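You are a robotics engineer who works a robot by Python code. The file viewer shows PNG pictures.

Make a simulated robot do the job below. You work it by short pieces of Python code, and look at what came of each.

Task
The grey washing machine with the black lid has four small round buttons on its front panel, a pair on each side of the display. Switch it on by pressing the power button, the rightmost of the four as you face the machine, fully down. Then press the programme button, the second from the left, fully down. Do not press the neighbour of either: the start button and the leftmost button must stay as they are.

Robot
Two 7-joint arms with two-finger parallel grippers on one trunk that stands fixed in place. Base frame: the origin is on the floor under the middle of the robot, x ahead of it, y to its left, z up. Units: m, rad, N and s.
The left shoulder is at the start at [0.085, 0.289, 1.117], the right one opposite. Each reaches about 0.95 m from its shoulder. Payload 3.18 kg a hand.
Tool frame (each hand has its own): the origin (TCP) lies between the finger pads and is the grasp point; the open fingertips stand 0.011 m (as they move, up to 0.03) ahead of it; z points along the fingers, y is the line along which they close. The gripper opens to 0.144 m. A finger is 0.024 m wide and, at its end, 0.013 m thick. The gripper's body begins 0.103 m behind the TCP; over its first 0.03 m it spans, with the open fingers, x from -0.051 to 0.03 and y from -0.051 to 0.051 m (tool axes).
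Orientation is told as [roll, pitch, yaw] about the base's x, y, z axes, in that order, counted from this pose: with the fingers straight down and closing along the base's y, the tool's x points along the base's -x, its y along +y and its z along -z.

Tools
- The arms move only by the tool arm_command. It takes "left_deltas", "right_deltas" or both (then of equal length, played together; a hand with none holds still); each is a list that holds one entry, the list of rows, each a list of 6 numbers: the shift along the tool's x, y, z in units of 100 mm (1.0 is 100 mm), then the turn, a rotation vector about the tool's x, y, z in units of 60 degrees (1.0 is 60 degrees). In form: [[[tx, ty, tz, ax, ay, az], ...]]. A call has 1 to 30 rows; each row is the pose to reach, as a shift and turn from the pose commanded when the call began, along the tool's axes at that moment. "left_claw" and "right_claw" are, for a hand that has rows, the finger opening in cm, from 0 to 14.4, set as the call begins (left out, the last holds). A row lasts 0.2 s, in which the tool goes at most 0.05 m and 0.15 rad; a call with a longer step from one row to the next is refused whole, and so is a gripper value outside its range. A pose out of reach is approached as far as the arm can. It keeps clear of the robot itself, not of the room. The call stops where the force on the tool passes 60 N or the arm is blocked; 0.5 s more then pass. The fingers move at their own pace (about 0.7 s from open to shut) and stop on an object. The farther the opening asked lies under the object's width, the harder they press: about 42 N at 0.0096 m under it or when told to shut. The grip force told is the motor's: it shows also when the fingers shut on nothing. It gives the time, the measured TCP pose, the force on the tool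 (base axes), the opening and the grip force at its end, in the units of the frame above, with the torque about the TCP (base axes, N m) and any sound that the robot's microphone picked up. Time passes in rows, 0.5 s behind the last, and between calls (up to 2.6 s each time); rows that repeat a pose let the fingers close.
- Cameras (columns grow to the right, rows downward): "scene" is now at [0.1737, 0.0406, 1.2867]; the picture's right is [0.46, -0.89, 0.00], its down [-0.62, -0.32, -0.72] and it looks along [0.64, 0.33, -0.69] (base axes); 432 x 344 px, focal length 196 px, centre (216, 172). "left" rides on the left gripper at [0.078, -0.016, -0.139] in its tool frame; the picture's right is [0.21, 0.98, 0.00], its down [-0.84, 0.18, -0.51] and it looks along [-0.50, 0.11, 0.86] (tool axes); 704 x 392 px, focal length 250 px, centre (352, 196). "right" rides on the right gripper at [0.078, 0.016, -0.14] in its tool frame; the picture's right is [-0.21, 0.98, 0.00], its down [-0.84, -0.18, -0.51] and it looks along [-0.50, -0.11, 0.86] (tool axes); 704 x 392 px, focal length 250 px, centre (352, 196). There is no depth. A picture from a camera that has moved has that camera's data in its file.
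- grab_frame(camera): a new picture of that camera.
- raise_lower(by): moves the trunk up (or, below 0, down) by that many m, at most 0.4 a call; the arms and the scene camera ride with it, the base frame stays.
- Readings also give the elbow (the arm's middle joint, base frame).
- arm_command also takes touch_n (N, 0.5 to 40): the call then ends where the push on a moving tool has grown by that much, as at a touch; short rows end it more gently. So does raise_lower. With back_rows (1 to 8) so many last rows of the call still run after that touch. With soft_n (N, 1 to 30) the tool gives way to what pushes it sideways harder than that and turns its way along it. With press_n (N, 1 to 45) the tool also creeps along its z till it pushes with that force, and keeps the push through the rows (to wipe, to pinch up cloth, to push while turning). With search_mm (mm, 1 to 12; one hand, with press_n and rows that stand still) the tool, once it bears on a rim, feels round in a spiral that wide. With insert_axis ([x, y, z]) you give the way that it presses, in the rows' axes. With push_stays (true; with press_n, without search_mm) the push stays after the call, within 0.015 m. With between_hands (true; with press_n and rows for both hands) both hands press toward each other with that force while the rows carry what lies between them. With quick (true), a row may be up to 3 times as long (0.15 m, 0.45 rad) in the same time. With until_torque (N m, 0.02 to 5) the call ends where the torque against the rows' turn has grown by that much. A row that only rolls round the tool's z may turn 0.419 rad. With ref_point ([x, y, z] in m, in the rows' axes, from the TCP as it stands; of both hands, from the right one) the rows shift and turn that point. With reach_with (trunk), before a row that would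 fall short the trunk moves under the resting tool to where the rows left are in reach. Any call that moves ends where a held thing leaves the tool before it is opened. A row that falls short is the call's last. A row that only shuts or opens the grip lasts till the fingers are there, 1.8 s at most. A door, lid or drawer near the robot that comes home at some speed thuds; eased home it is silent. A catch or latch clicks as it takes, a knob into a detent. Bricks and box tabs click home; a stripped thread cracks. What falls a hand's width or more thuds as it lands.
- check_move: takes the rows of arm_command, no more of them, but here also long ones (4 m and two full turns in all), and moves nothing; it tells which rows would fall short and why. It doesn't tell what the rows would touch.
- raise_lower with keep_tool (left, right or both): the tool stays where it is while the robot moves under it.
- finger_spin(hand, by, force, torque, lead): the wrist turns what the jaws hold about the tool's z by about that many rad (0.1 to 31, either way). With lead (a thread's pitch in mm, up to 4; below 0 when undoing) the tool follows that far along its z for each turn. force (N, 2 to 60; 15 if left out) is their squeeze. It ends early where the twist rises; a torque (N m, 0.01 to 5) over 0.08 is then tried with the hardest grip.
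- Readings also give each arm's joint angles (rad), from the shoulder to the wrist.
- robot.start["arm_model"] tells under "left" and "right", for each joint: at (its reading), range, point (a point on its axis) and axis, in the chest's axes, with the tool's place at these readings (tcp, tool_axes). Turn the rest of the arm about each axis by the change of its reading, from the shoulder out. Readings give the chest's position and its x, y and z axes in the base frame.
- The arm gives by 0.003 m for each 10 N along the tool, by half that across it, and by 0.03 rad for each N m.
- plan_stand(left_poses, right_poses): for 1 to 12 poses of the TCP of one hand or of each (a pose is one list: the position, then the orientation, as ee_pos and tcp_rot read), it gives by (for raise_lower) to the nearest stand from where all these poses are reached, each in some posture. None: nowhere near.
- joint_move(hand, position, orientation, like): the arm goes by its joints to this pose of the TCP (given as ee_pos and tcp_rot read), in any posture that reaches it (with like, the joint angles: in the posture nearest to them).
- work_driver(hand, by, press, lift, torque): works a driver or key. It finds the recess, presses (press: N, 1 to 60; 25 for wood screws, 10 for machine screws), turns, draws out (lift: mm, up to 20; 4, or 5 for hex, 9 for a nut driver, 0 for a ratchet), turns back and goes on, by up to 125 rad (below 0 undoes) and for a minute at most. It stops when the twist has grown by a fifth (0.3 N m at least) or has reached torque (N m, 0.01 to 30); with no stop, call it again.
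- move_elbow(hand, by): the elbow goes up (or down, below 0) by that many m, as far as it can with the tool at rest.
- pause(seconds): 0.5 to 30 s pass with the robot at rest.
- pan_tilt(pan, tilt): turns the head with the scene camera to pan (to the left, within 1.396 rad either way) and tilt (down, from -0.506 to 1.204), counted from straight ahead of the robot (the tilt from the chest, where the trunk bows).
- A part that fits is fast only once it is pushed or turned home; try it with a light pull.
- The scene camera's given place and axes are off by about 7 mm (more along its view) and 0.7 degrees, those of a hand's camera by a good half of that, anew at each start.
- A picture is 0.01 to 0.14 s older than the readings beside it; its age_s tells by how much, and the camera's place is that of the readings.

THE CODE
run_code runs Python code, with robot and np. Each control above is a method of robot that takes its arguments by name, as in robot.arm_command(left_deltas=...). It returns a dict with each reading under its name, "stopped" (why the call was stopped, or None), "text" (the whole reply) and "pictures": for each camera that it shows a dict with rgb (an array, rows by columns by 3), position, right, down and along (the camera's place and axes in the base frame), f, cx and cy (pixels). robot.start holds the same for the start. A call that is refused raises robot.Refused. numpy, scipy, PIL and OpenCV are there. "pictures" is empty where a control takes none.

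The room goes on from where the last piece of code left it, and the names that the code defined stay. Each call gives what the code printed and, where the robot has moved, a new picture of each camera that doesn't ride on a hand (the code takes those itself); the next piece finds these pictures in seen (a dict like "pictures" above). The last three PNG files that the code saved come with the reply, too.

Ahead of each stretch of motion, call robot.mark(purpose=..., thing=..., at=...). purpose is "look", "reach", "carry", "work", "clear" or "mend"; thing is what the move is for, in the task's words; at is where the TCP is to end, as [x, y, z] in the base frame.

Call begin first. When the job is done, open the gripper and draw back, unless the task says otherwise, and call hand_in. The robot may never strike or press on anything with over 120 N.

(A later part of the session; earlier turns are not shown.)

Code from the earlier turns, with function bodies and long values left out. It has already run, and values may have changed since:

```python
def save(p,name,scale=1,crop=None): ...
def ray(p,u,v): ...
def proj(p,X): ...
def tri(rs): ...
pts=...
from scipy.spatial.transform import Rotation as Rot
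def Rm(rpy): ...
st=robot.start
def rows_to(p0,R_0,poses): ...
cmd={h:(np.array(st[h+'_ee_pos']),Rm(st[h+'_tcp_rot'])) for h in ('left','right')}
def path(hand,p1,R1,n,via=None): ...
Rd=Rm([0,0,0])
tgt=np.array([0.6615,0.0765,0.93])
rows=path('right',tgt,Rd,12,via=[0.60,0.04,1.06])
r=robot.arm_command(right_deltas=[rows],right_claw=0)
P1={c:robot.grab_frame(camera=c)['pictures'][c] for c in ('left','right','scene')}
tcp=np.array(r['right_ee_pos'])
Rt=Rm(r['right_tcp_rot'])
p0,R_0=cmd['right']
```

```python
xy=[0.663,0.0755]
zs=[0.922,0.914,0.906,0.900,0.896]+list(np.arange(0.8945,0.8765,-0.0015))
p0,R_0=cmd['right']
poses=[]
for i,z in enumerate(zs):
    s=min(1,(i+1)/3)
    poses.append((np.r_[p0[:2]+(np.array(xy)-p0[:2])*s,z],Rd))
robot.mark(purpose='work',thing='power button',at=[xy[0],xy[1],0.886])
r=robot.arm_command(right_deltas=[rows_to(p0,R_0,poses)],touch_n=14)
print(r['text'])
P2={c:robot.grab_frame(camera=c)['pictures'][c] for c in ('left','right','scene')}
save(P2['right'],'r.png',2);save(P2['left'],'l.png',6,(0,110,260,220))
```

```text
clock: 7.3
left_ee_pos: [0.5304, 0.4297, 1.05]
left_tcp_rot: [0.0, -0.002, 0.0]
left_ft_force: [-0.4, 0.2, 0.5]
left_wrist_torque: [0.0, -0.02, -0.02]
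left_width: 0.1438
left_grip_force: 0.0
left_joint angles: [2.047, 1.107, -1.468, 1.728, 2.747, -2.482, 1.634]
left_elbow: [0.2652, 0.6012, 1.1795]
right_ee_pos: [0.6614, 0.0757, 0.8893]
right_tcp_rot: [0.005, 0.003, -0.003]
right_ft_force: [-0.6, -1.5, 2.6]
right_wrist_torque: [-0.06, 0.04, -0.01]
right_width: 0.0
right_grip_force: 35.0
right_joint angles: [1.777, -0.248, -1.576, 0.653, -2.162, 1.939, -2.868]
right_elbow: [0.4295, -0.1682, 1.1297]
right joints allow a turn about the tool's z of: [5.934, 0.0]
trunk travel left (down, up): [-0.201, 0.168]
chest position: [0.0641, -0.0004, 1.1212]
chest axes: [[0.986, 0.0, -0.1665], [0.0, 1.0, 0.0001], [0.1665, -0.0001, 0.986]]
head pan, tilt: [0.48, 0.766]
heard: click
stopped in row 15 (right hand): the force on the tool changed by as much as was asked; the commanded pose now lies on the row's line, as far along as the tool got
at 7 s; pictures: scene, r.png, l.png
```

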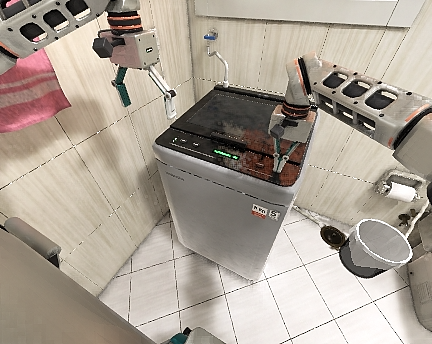

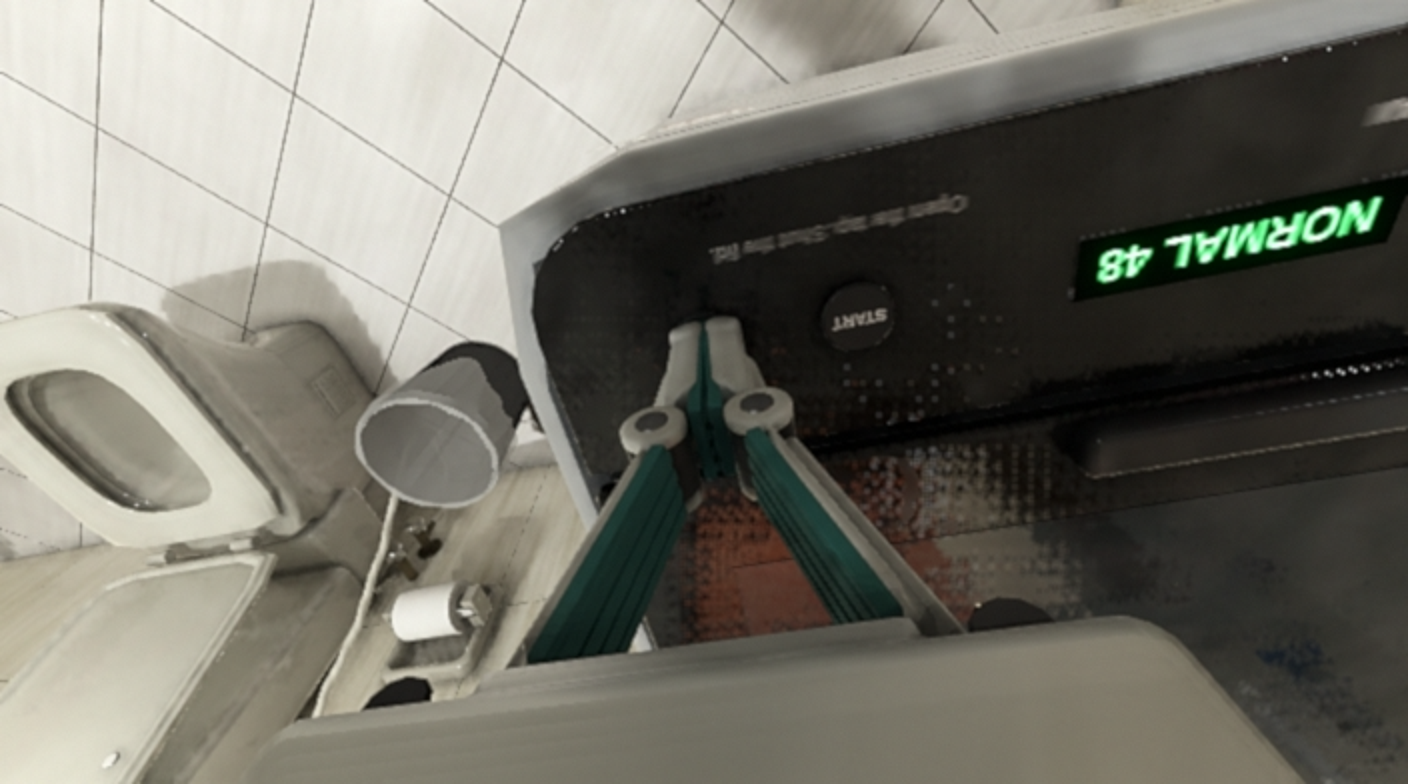

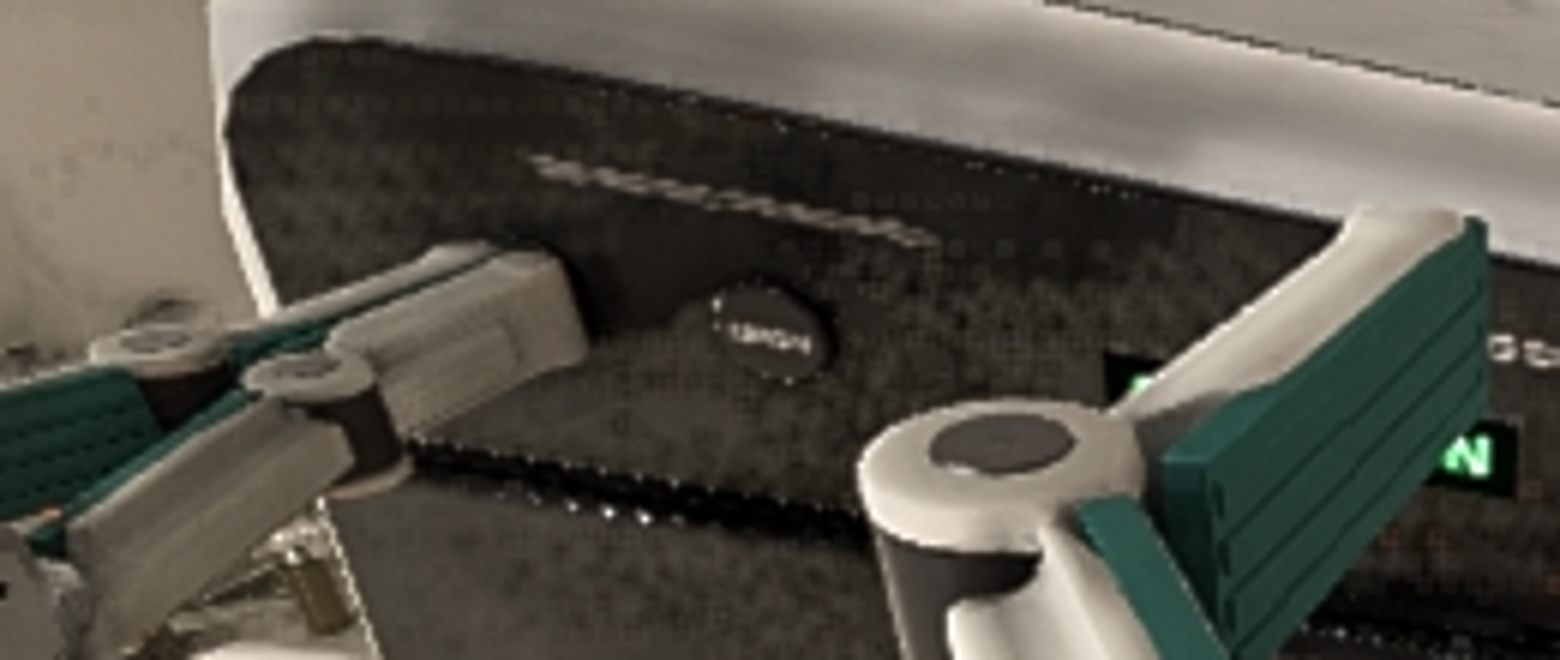

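```python
cmd['right']=(np.array([0.663,0.0755,0.8885]),Rd)
back=np.array([0.54,-0.02,1.04])
robot.mark(purpose='clear',thing='power button',at=[float(x) for x in back])
t1=np.array([0.660,0.0745,0.935])
r=robot.arm_command(right_deltas=[path('right',t1,Rd,3,via=[0.663,0.0755,0.915])]);cmd['right']=(t1,Rd)
print(r['stopped'],r['right_ee_pos'])
rows=path('right',back,Rd,7,via=[0.635,0.055,1.01])
print(robot.check_move(right_deltas=[rows])['text'])
r=robot.arm_command(right_deltas=[rows],right_claw=14.4);cmd['right']=(back,Rd)
print(r['stopped'],r['right_ee_pos'],r['right_tcp_rot'])
tgt=np.array([0.660,0.375,0.93])
rows=path('left',tgt,Rd,8,via=[0.63,0.388,1.02])
print(robot.check_move(left_deltas=[rows])['text'])
robot.mark(purpose='reach',thing='programme button',at=[float(x) for x in tgt])
r=robot.arm_command(left_deltas=[rows],left_claw=0);cmd['left']=(tgt,Rd)
print(r['text'])
P3={c:robot.grab_frame(camera=c)['pictures'][c] for c in ('left','right','scene')}
save(P3['right'],'r.png',2);save(P3['left'],'l.png',2);save(P3['left'],'l2.png',9,(300,110,440,210))
```

```text
None [0.6585, 0.0766, 0.9356]
every row is in reach
None [0.5403, -0.0185, 1.0404] [0.001, -0.003, -0.001]
every row is in reach
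clock: 12.9
left_ee_pos: [0.6603, 0.3749, 0.9304]
left_tcp_rot: [-0.002, -0.002, 0.0]
left_ft_force: [-0.7, 0.3, -0.3]
left_wrist_torque: [0.04, 0.0, 0.02]
left_width: 0.0003
left_grip_force: 30.8
left_joint angles: [1.707, 0.784, -1.356, 1.349, 2.279, -2.189, 1.326]
left_elbow: [0.3635, 0.5268, 1.1186]
right_ee_pos: [0.5404, -0.0186, 1.0404]
right_tcp_rot: [0.0, 0.0, -0.002]
right_ft_force: [0.3, 0.1, -0.2]
right_wrist_torque: [-0.01, -0.03, 0.03]
right_width: 0.1439
right_grip_force: 0.2
right_joint angles: [1.988, 0.201, -1.431, 1.492, -2.121, 2.22, -2.595]
right_elbow: [0.4343, -0.3302, 1.2155]
left joints allow a turn about the tool's z of: [4.712, -2.094]
trunk travel left (down, up): [-0.201, 0.168]
chest position: [0.065, 0.0004, 1.123]
chest axes: [[0.9868, 0.0, -0.1617], [0.0, 1.0, 0.0], [0.1617, 0.0, 0.9868]]
head pan, tilt: [0.48, 0.766]
at 13 s; pictures: scene, r.png, l.png, l2.png
```

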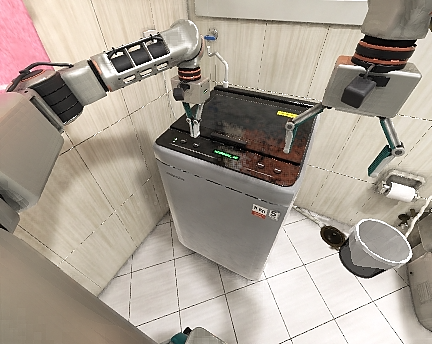

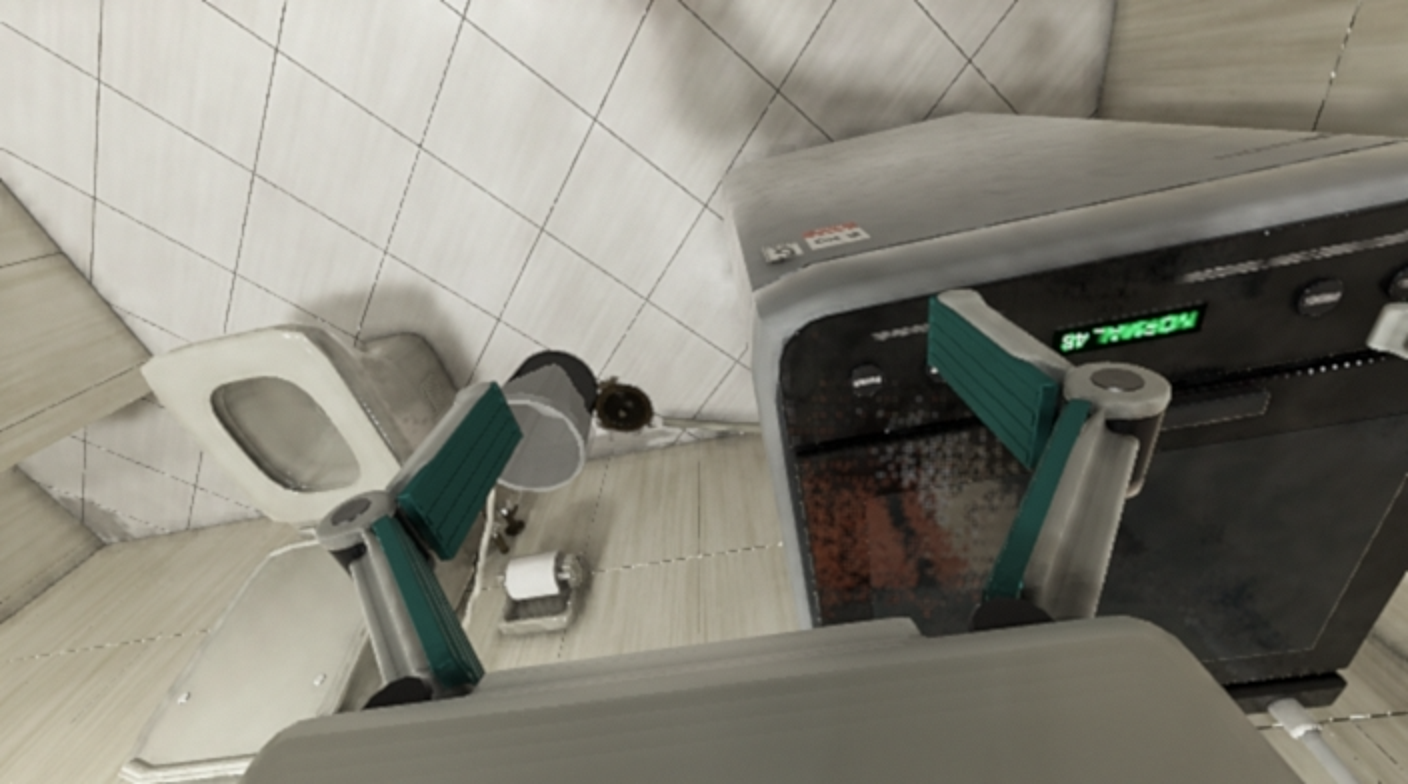

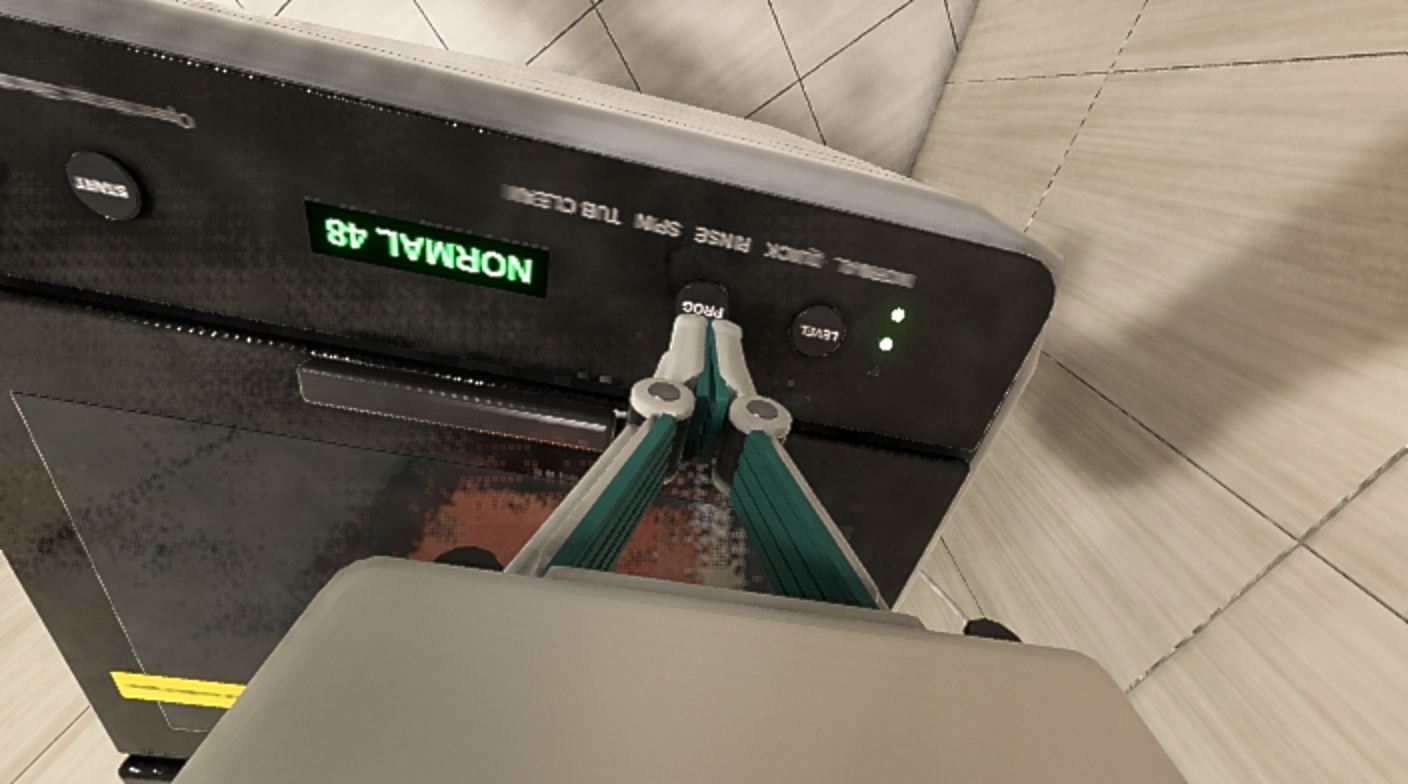

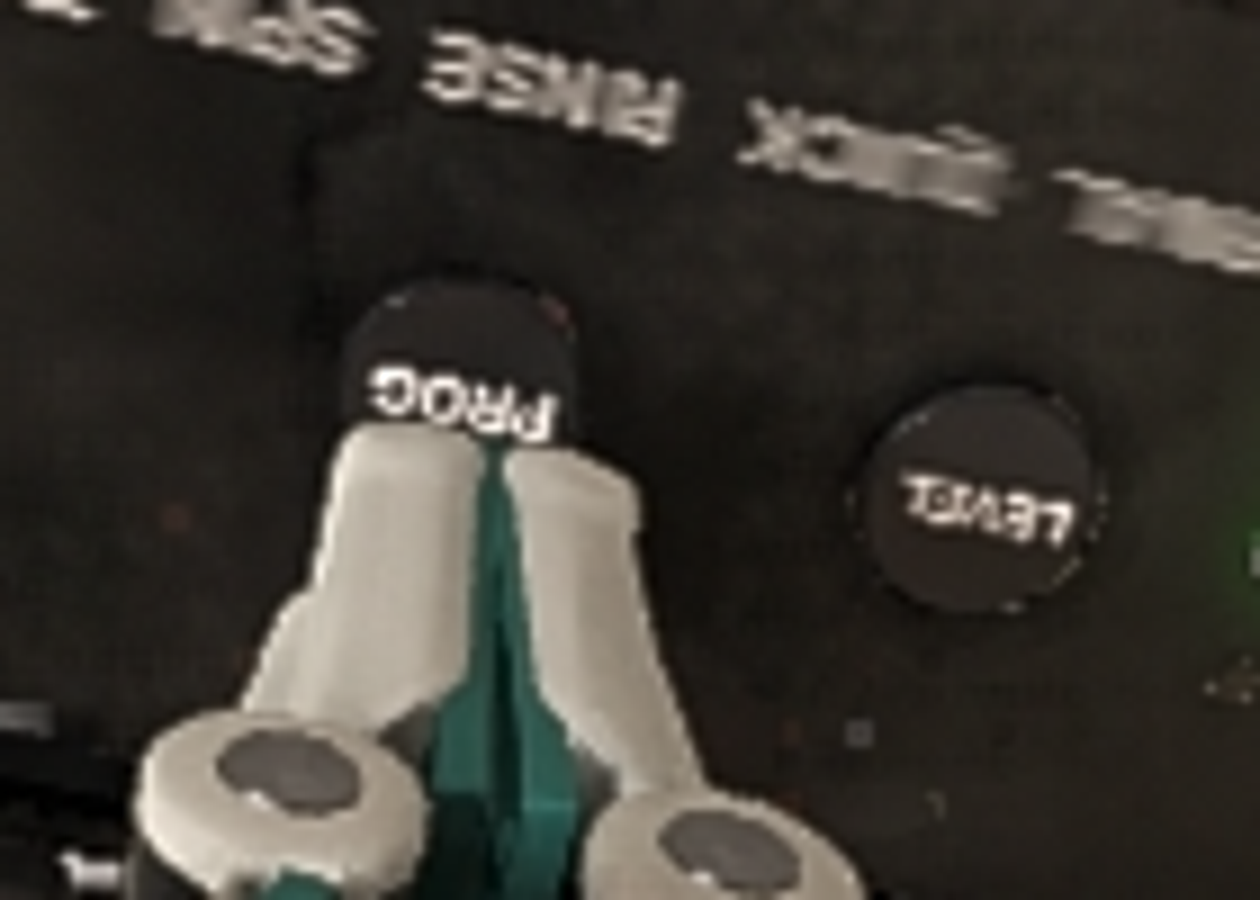

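```python
pl=P3['left']
o,d=ray(pl,300+463/9,110+404/9)
print('plane',(o+d*(0.861-o[2])/d[2]).round(4))
print(tri([(o,d),ray(P3['right'],1321/2,297/2),pts['prog'][0],pts['prog'][1]]))
tcp=np.array(r['left_ee_pos']);Rt=Rm(r['left_tcp_rot'])
print([((proj(pl,tcp+Rt@[0.012,y,0.03])-[300,110])*9).round() for y in (-0.013,0,0.013)])
o,d=ray(pl,300+492/9,110+440/9); z=tcp[2]-0.029
print('tip front',(o+d*(z-o[2])/d[2]-tcp).round(4))
```

```text
plane [0.6618 0.375  0.861 ]
(array([0.66086862, 0.37517117, 0.86093605]), [0.0008985507886804064, 0.00021237361701729546, 0.001148322973448665, 0.0005858292433037301])
[array([332., 397.]), array([495., 429.]), array([654., 461.])]
tip front [-0.0114 -0.0002 -0.029 ]
at 13 s; pictures: none, as the robot has not moved
```

```python
xy=[0.661,0.375]
zs=[0.922,0.914,0.906,0.900,0.896]+list(np.arange(0.8945,0.8765,-0.0015))
zl=zs[-1]
zs+= [zl+0.012,zl+0.032,zl+0.052]
p0,R_0=cmd['left']
poses=[]
for i,z in enumerate(zs):
    s=min(1,(i+1)/3)
    poses.append((np.r_[p0[:2]+(np.array(xy)-p0[:2])*s,z],Rd))
robot.mark(purpose='work',thing='programme button',at=[xy[0],xy[1],0.888])
r=robot.arm_command(left_deltas=[rows_to(p0,R_0,poses)],touch_n=14,back_rows=3)
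print(r['text'])
P4={c:robot.grab_frame(camera=c)['pictures'][c] for c in ('left','right','scene')}
save(P4['left'],'l.png',2)
```

```text
clock: 18.0
left_ee_pos: [0.6615, 0.3757, 0.9393]
left_tcp_rot: [-0.002, -0.002, 0.0]
left_ft_force: [0.2, -0.5, 0.2]
left_wrist_torque: [0.05, 0.0, -0.01]
left_width: 0.0003
left_grip_force: 31.3
left_joint angles: [1.733, 0.778, -1.368, 1.337, 2.302, -2.203, 1.332]
left_elbow: [0.362, 0.5215, 1.1269]
right_ee_pos: [0.5402, -0.0198, 1.0392]
right_tcp_rot: [0.0, 0.0, -0.002]
right_ft_force: [0.9, -0.1, -0.4]
right_wrist_torque: [0.02, -0.01, -0.01]
right_width: 0.1439
right_grip_force: 0.0
right_joint angles: [1.988, 0.201, -1.431, 1.492, -2.121, 2.218, -2.595]
right_elbow: [0.4342, -0.3311, 1.215]
left joints allow a turn about the tool's z of: [4.712, -2.094]
a touch in row 15; it went on from row 19
trunk travel left (down, up): [-0.203, 0.166]
chest position: [0.065, 0.0005, 1.123]
chest axes: [[0.9868, 0.0, -0.1619], [0.0, 1.0, -0.0001], [0.1619, 0.0001, 0.9868]]
head pan, tilt: [0.48, 0.766]
heard: click
at 18 s; pictures: scene, l.png
```

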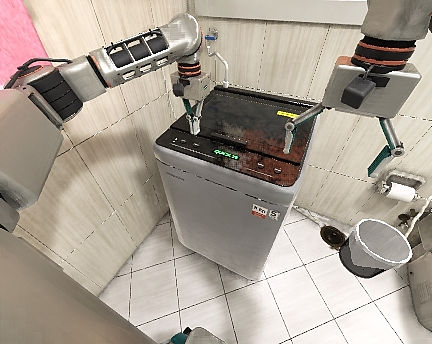

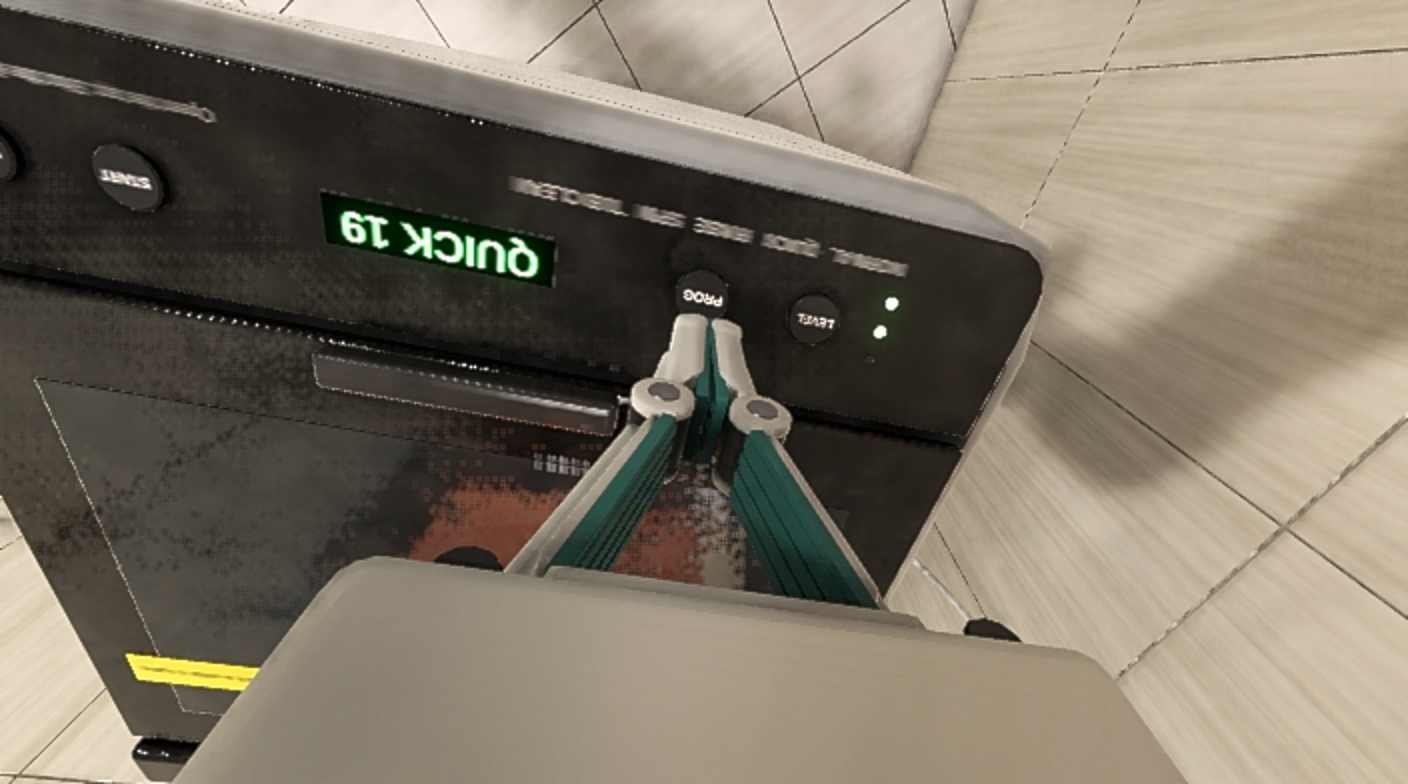

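```python
cmd['left']=(np.array(r['left_ee_pos']),Rd)
back=np.array([0.55,0.40,1.04])
rows=path('left',back,Rd,6,via=[0.635,0.382,1.015])
print(robot.check_move(left_deltas=[rows])['text'])
robot.mark(purpose='clear',thing='programme button',at=[float(x) for x in back])
r=robot.arm_command(left_deltas=[rows],left_claw=14.4)
print(r['text'])
P5={c:robot.grab_frame(camera=c)['pictures'][c] for c in ('left','right','scene')}
save(P5['left'],'l.png',2);save(P5['right'],'r.png',2)
```

```text
every row is in reach
clock: 19.9
left_ee_pos: [0.5524, 0.4028, 1.0387]
left_tcp_rot: [0.0, 0.002, 0.0]
left_ft_force: [-0.5, 0.1, 0.0]
left_wrist_torque: [-0.04, -0.01, -0.01]
left_width: 0.1439
left_grip_force: 0.0
left_joint angles: [2.035, 1.028, -1.51, 1.693, 2.669, -2.381, 1.595]
left_elbow: [0.2879, 0.5859, 1.1863]
right_ee_pos: [0.5403, -0.0199, 1.0391]
right_tcp_rot: [0.0, 0.0, -0.002]
right_ft_force: [-0.4, -1.1, -0.2]
right_wrist_torque: [0.01, -0.04, 0.03]
right_width: 0.1439
right_grip_force: 0.0
right_joint angles: [1.986, 0.201, -1.431, 1.492, -2.121, 2.218, -2.595]
right_elbow: [0.4342, -0.3311, 1.215]
left joints allow a turn about the tool's z of: [4.887, -1.92]
trunk travel left (down, up): [-0.203, 0.166]
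chest position: [0.0651, 0.0004, 1.1229]
chest axes: [[0.9868, 0.0001, -0.162], [-0.0001, 1.0, 0.0], [0.162, 0.0, 0.9868]]
head pan, tilt: [0.48, 0.766]
at 20 s; pictures: scene, l.png, r.png
```

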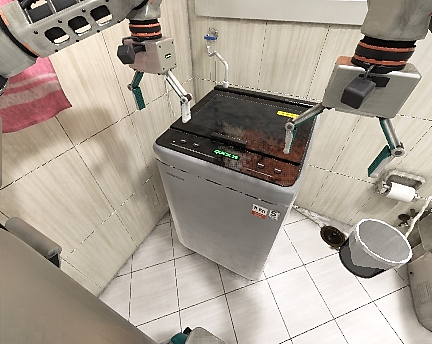

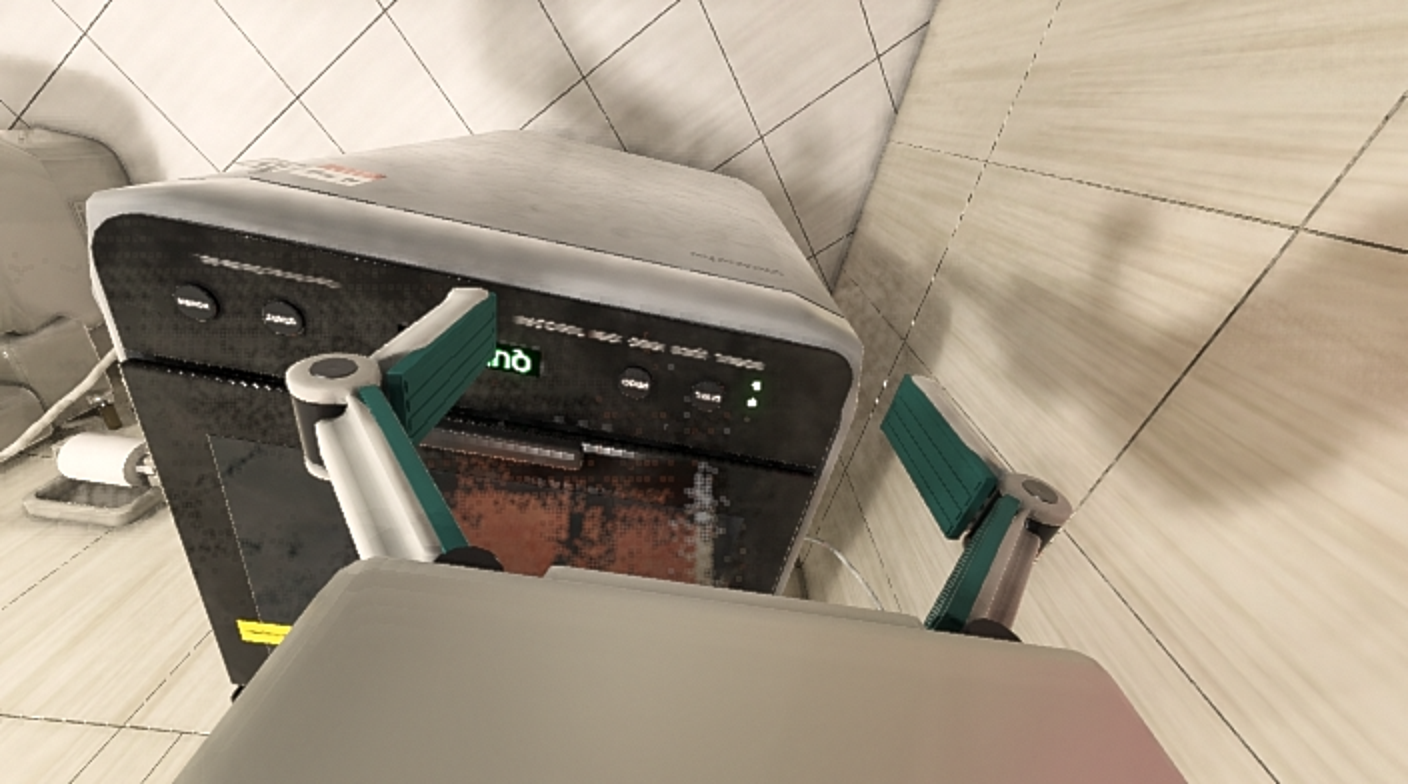

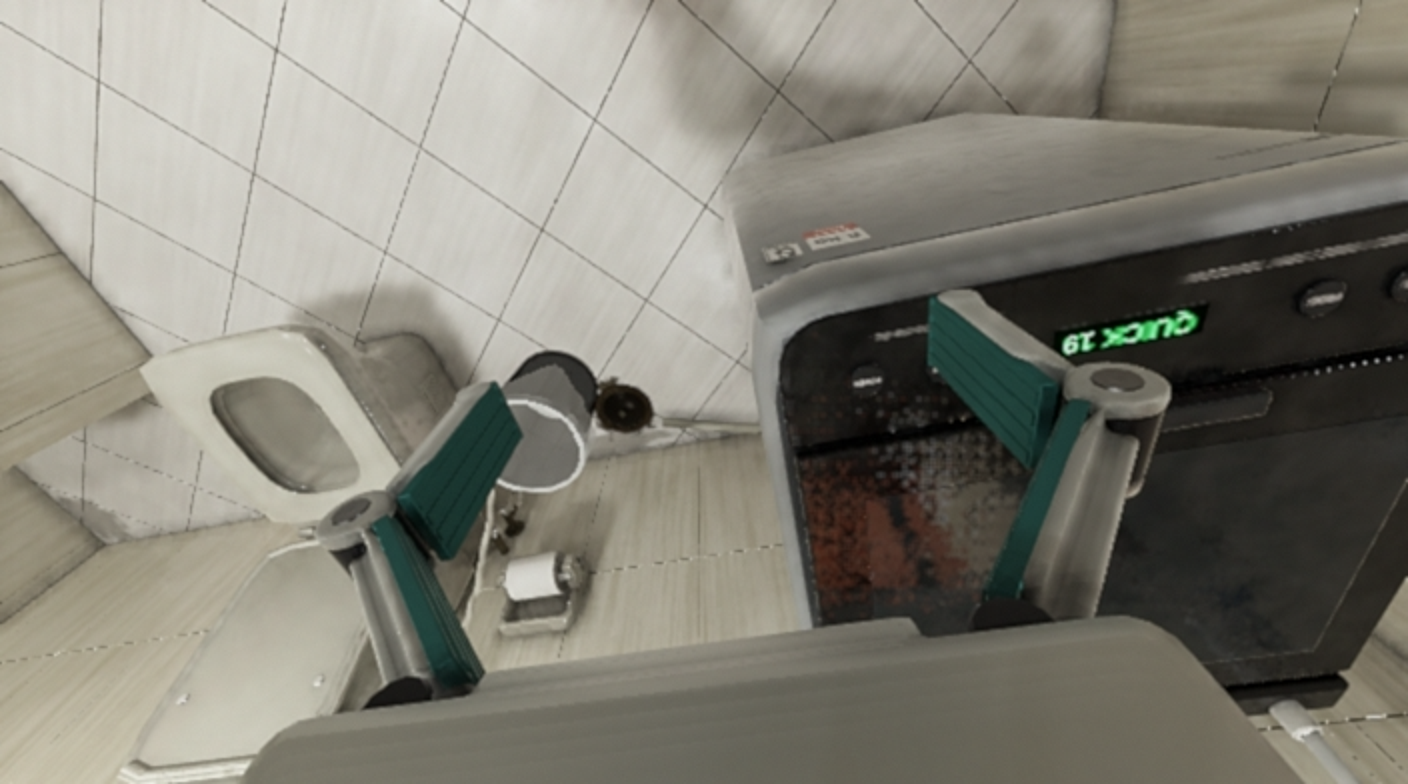

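Request:
hand_in()

```text
Handed in.
```

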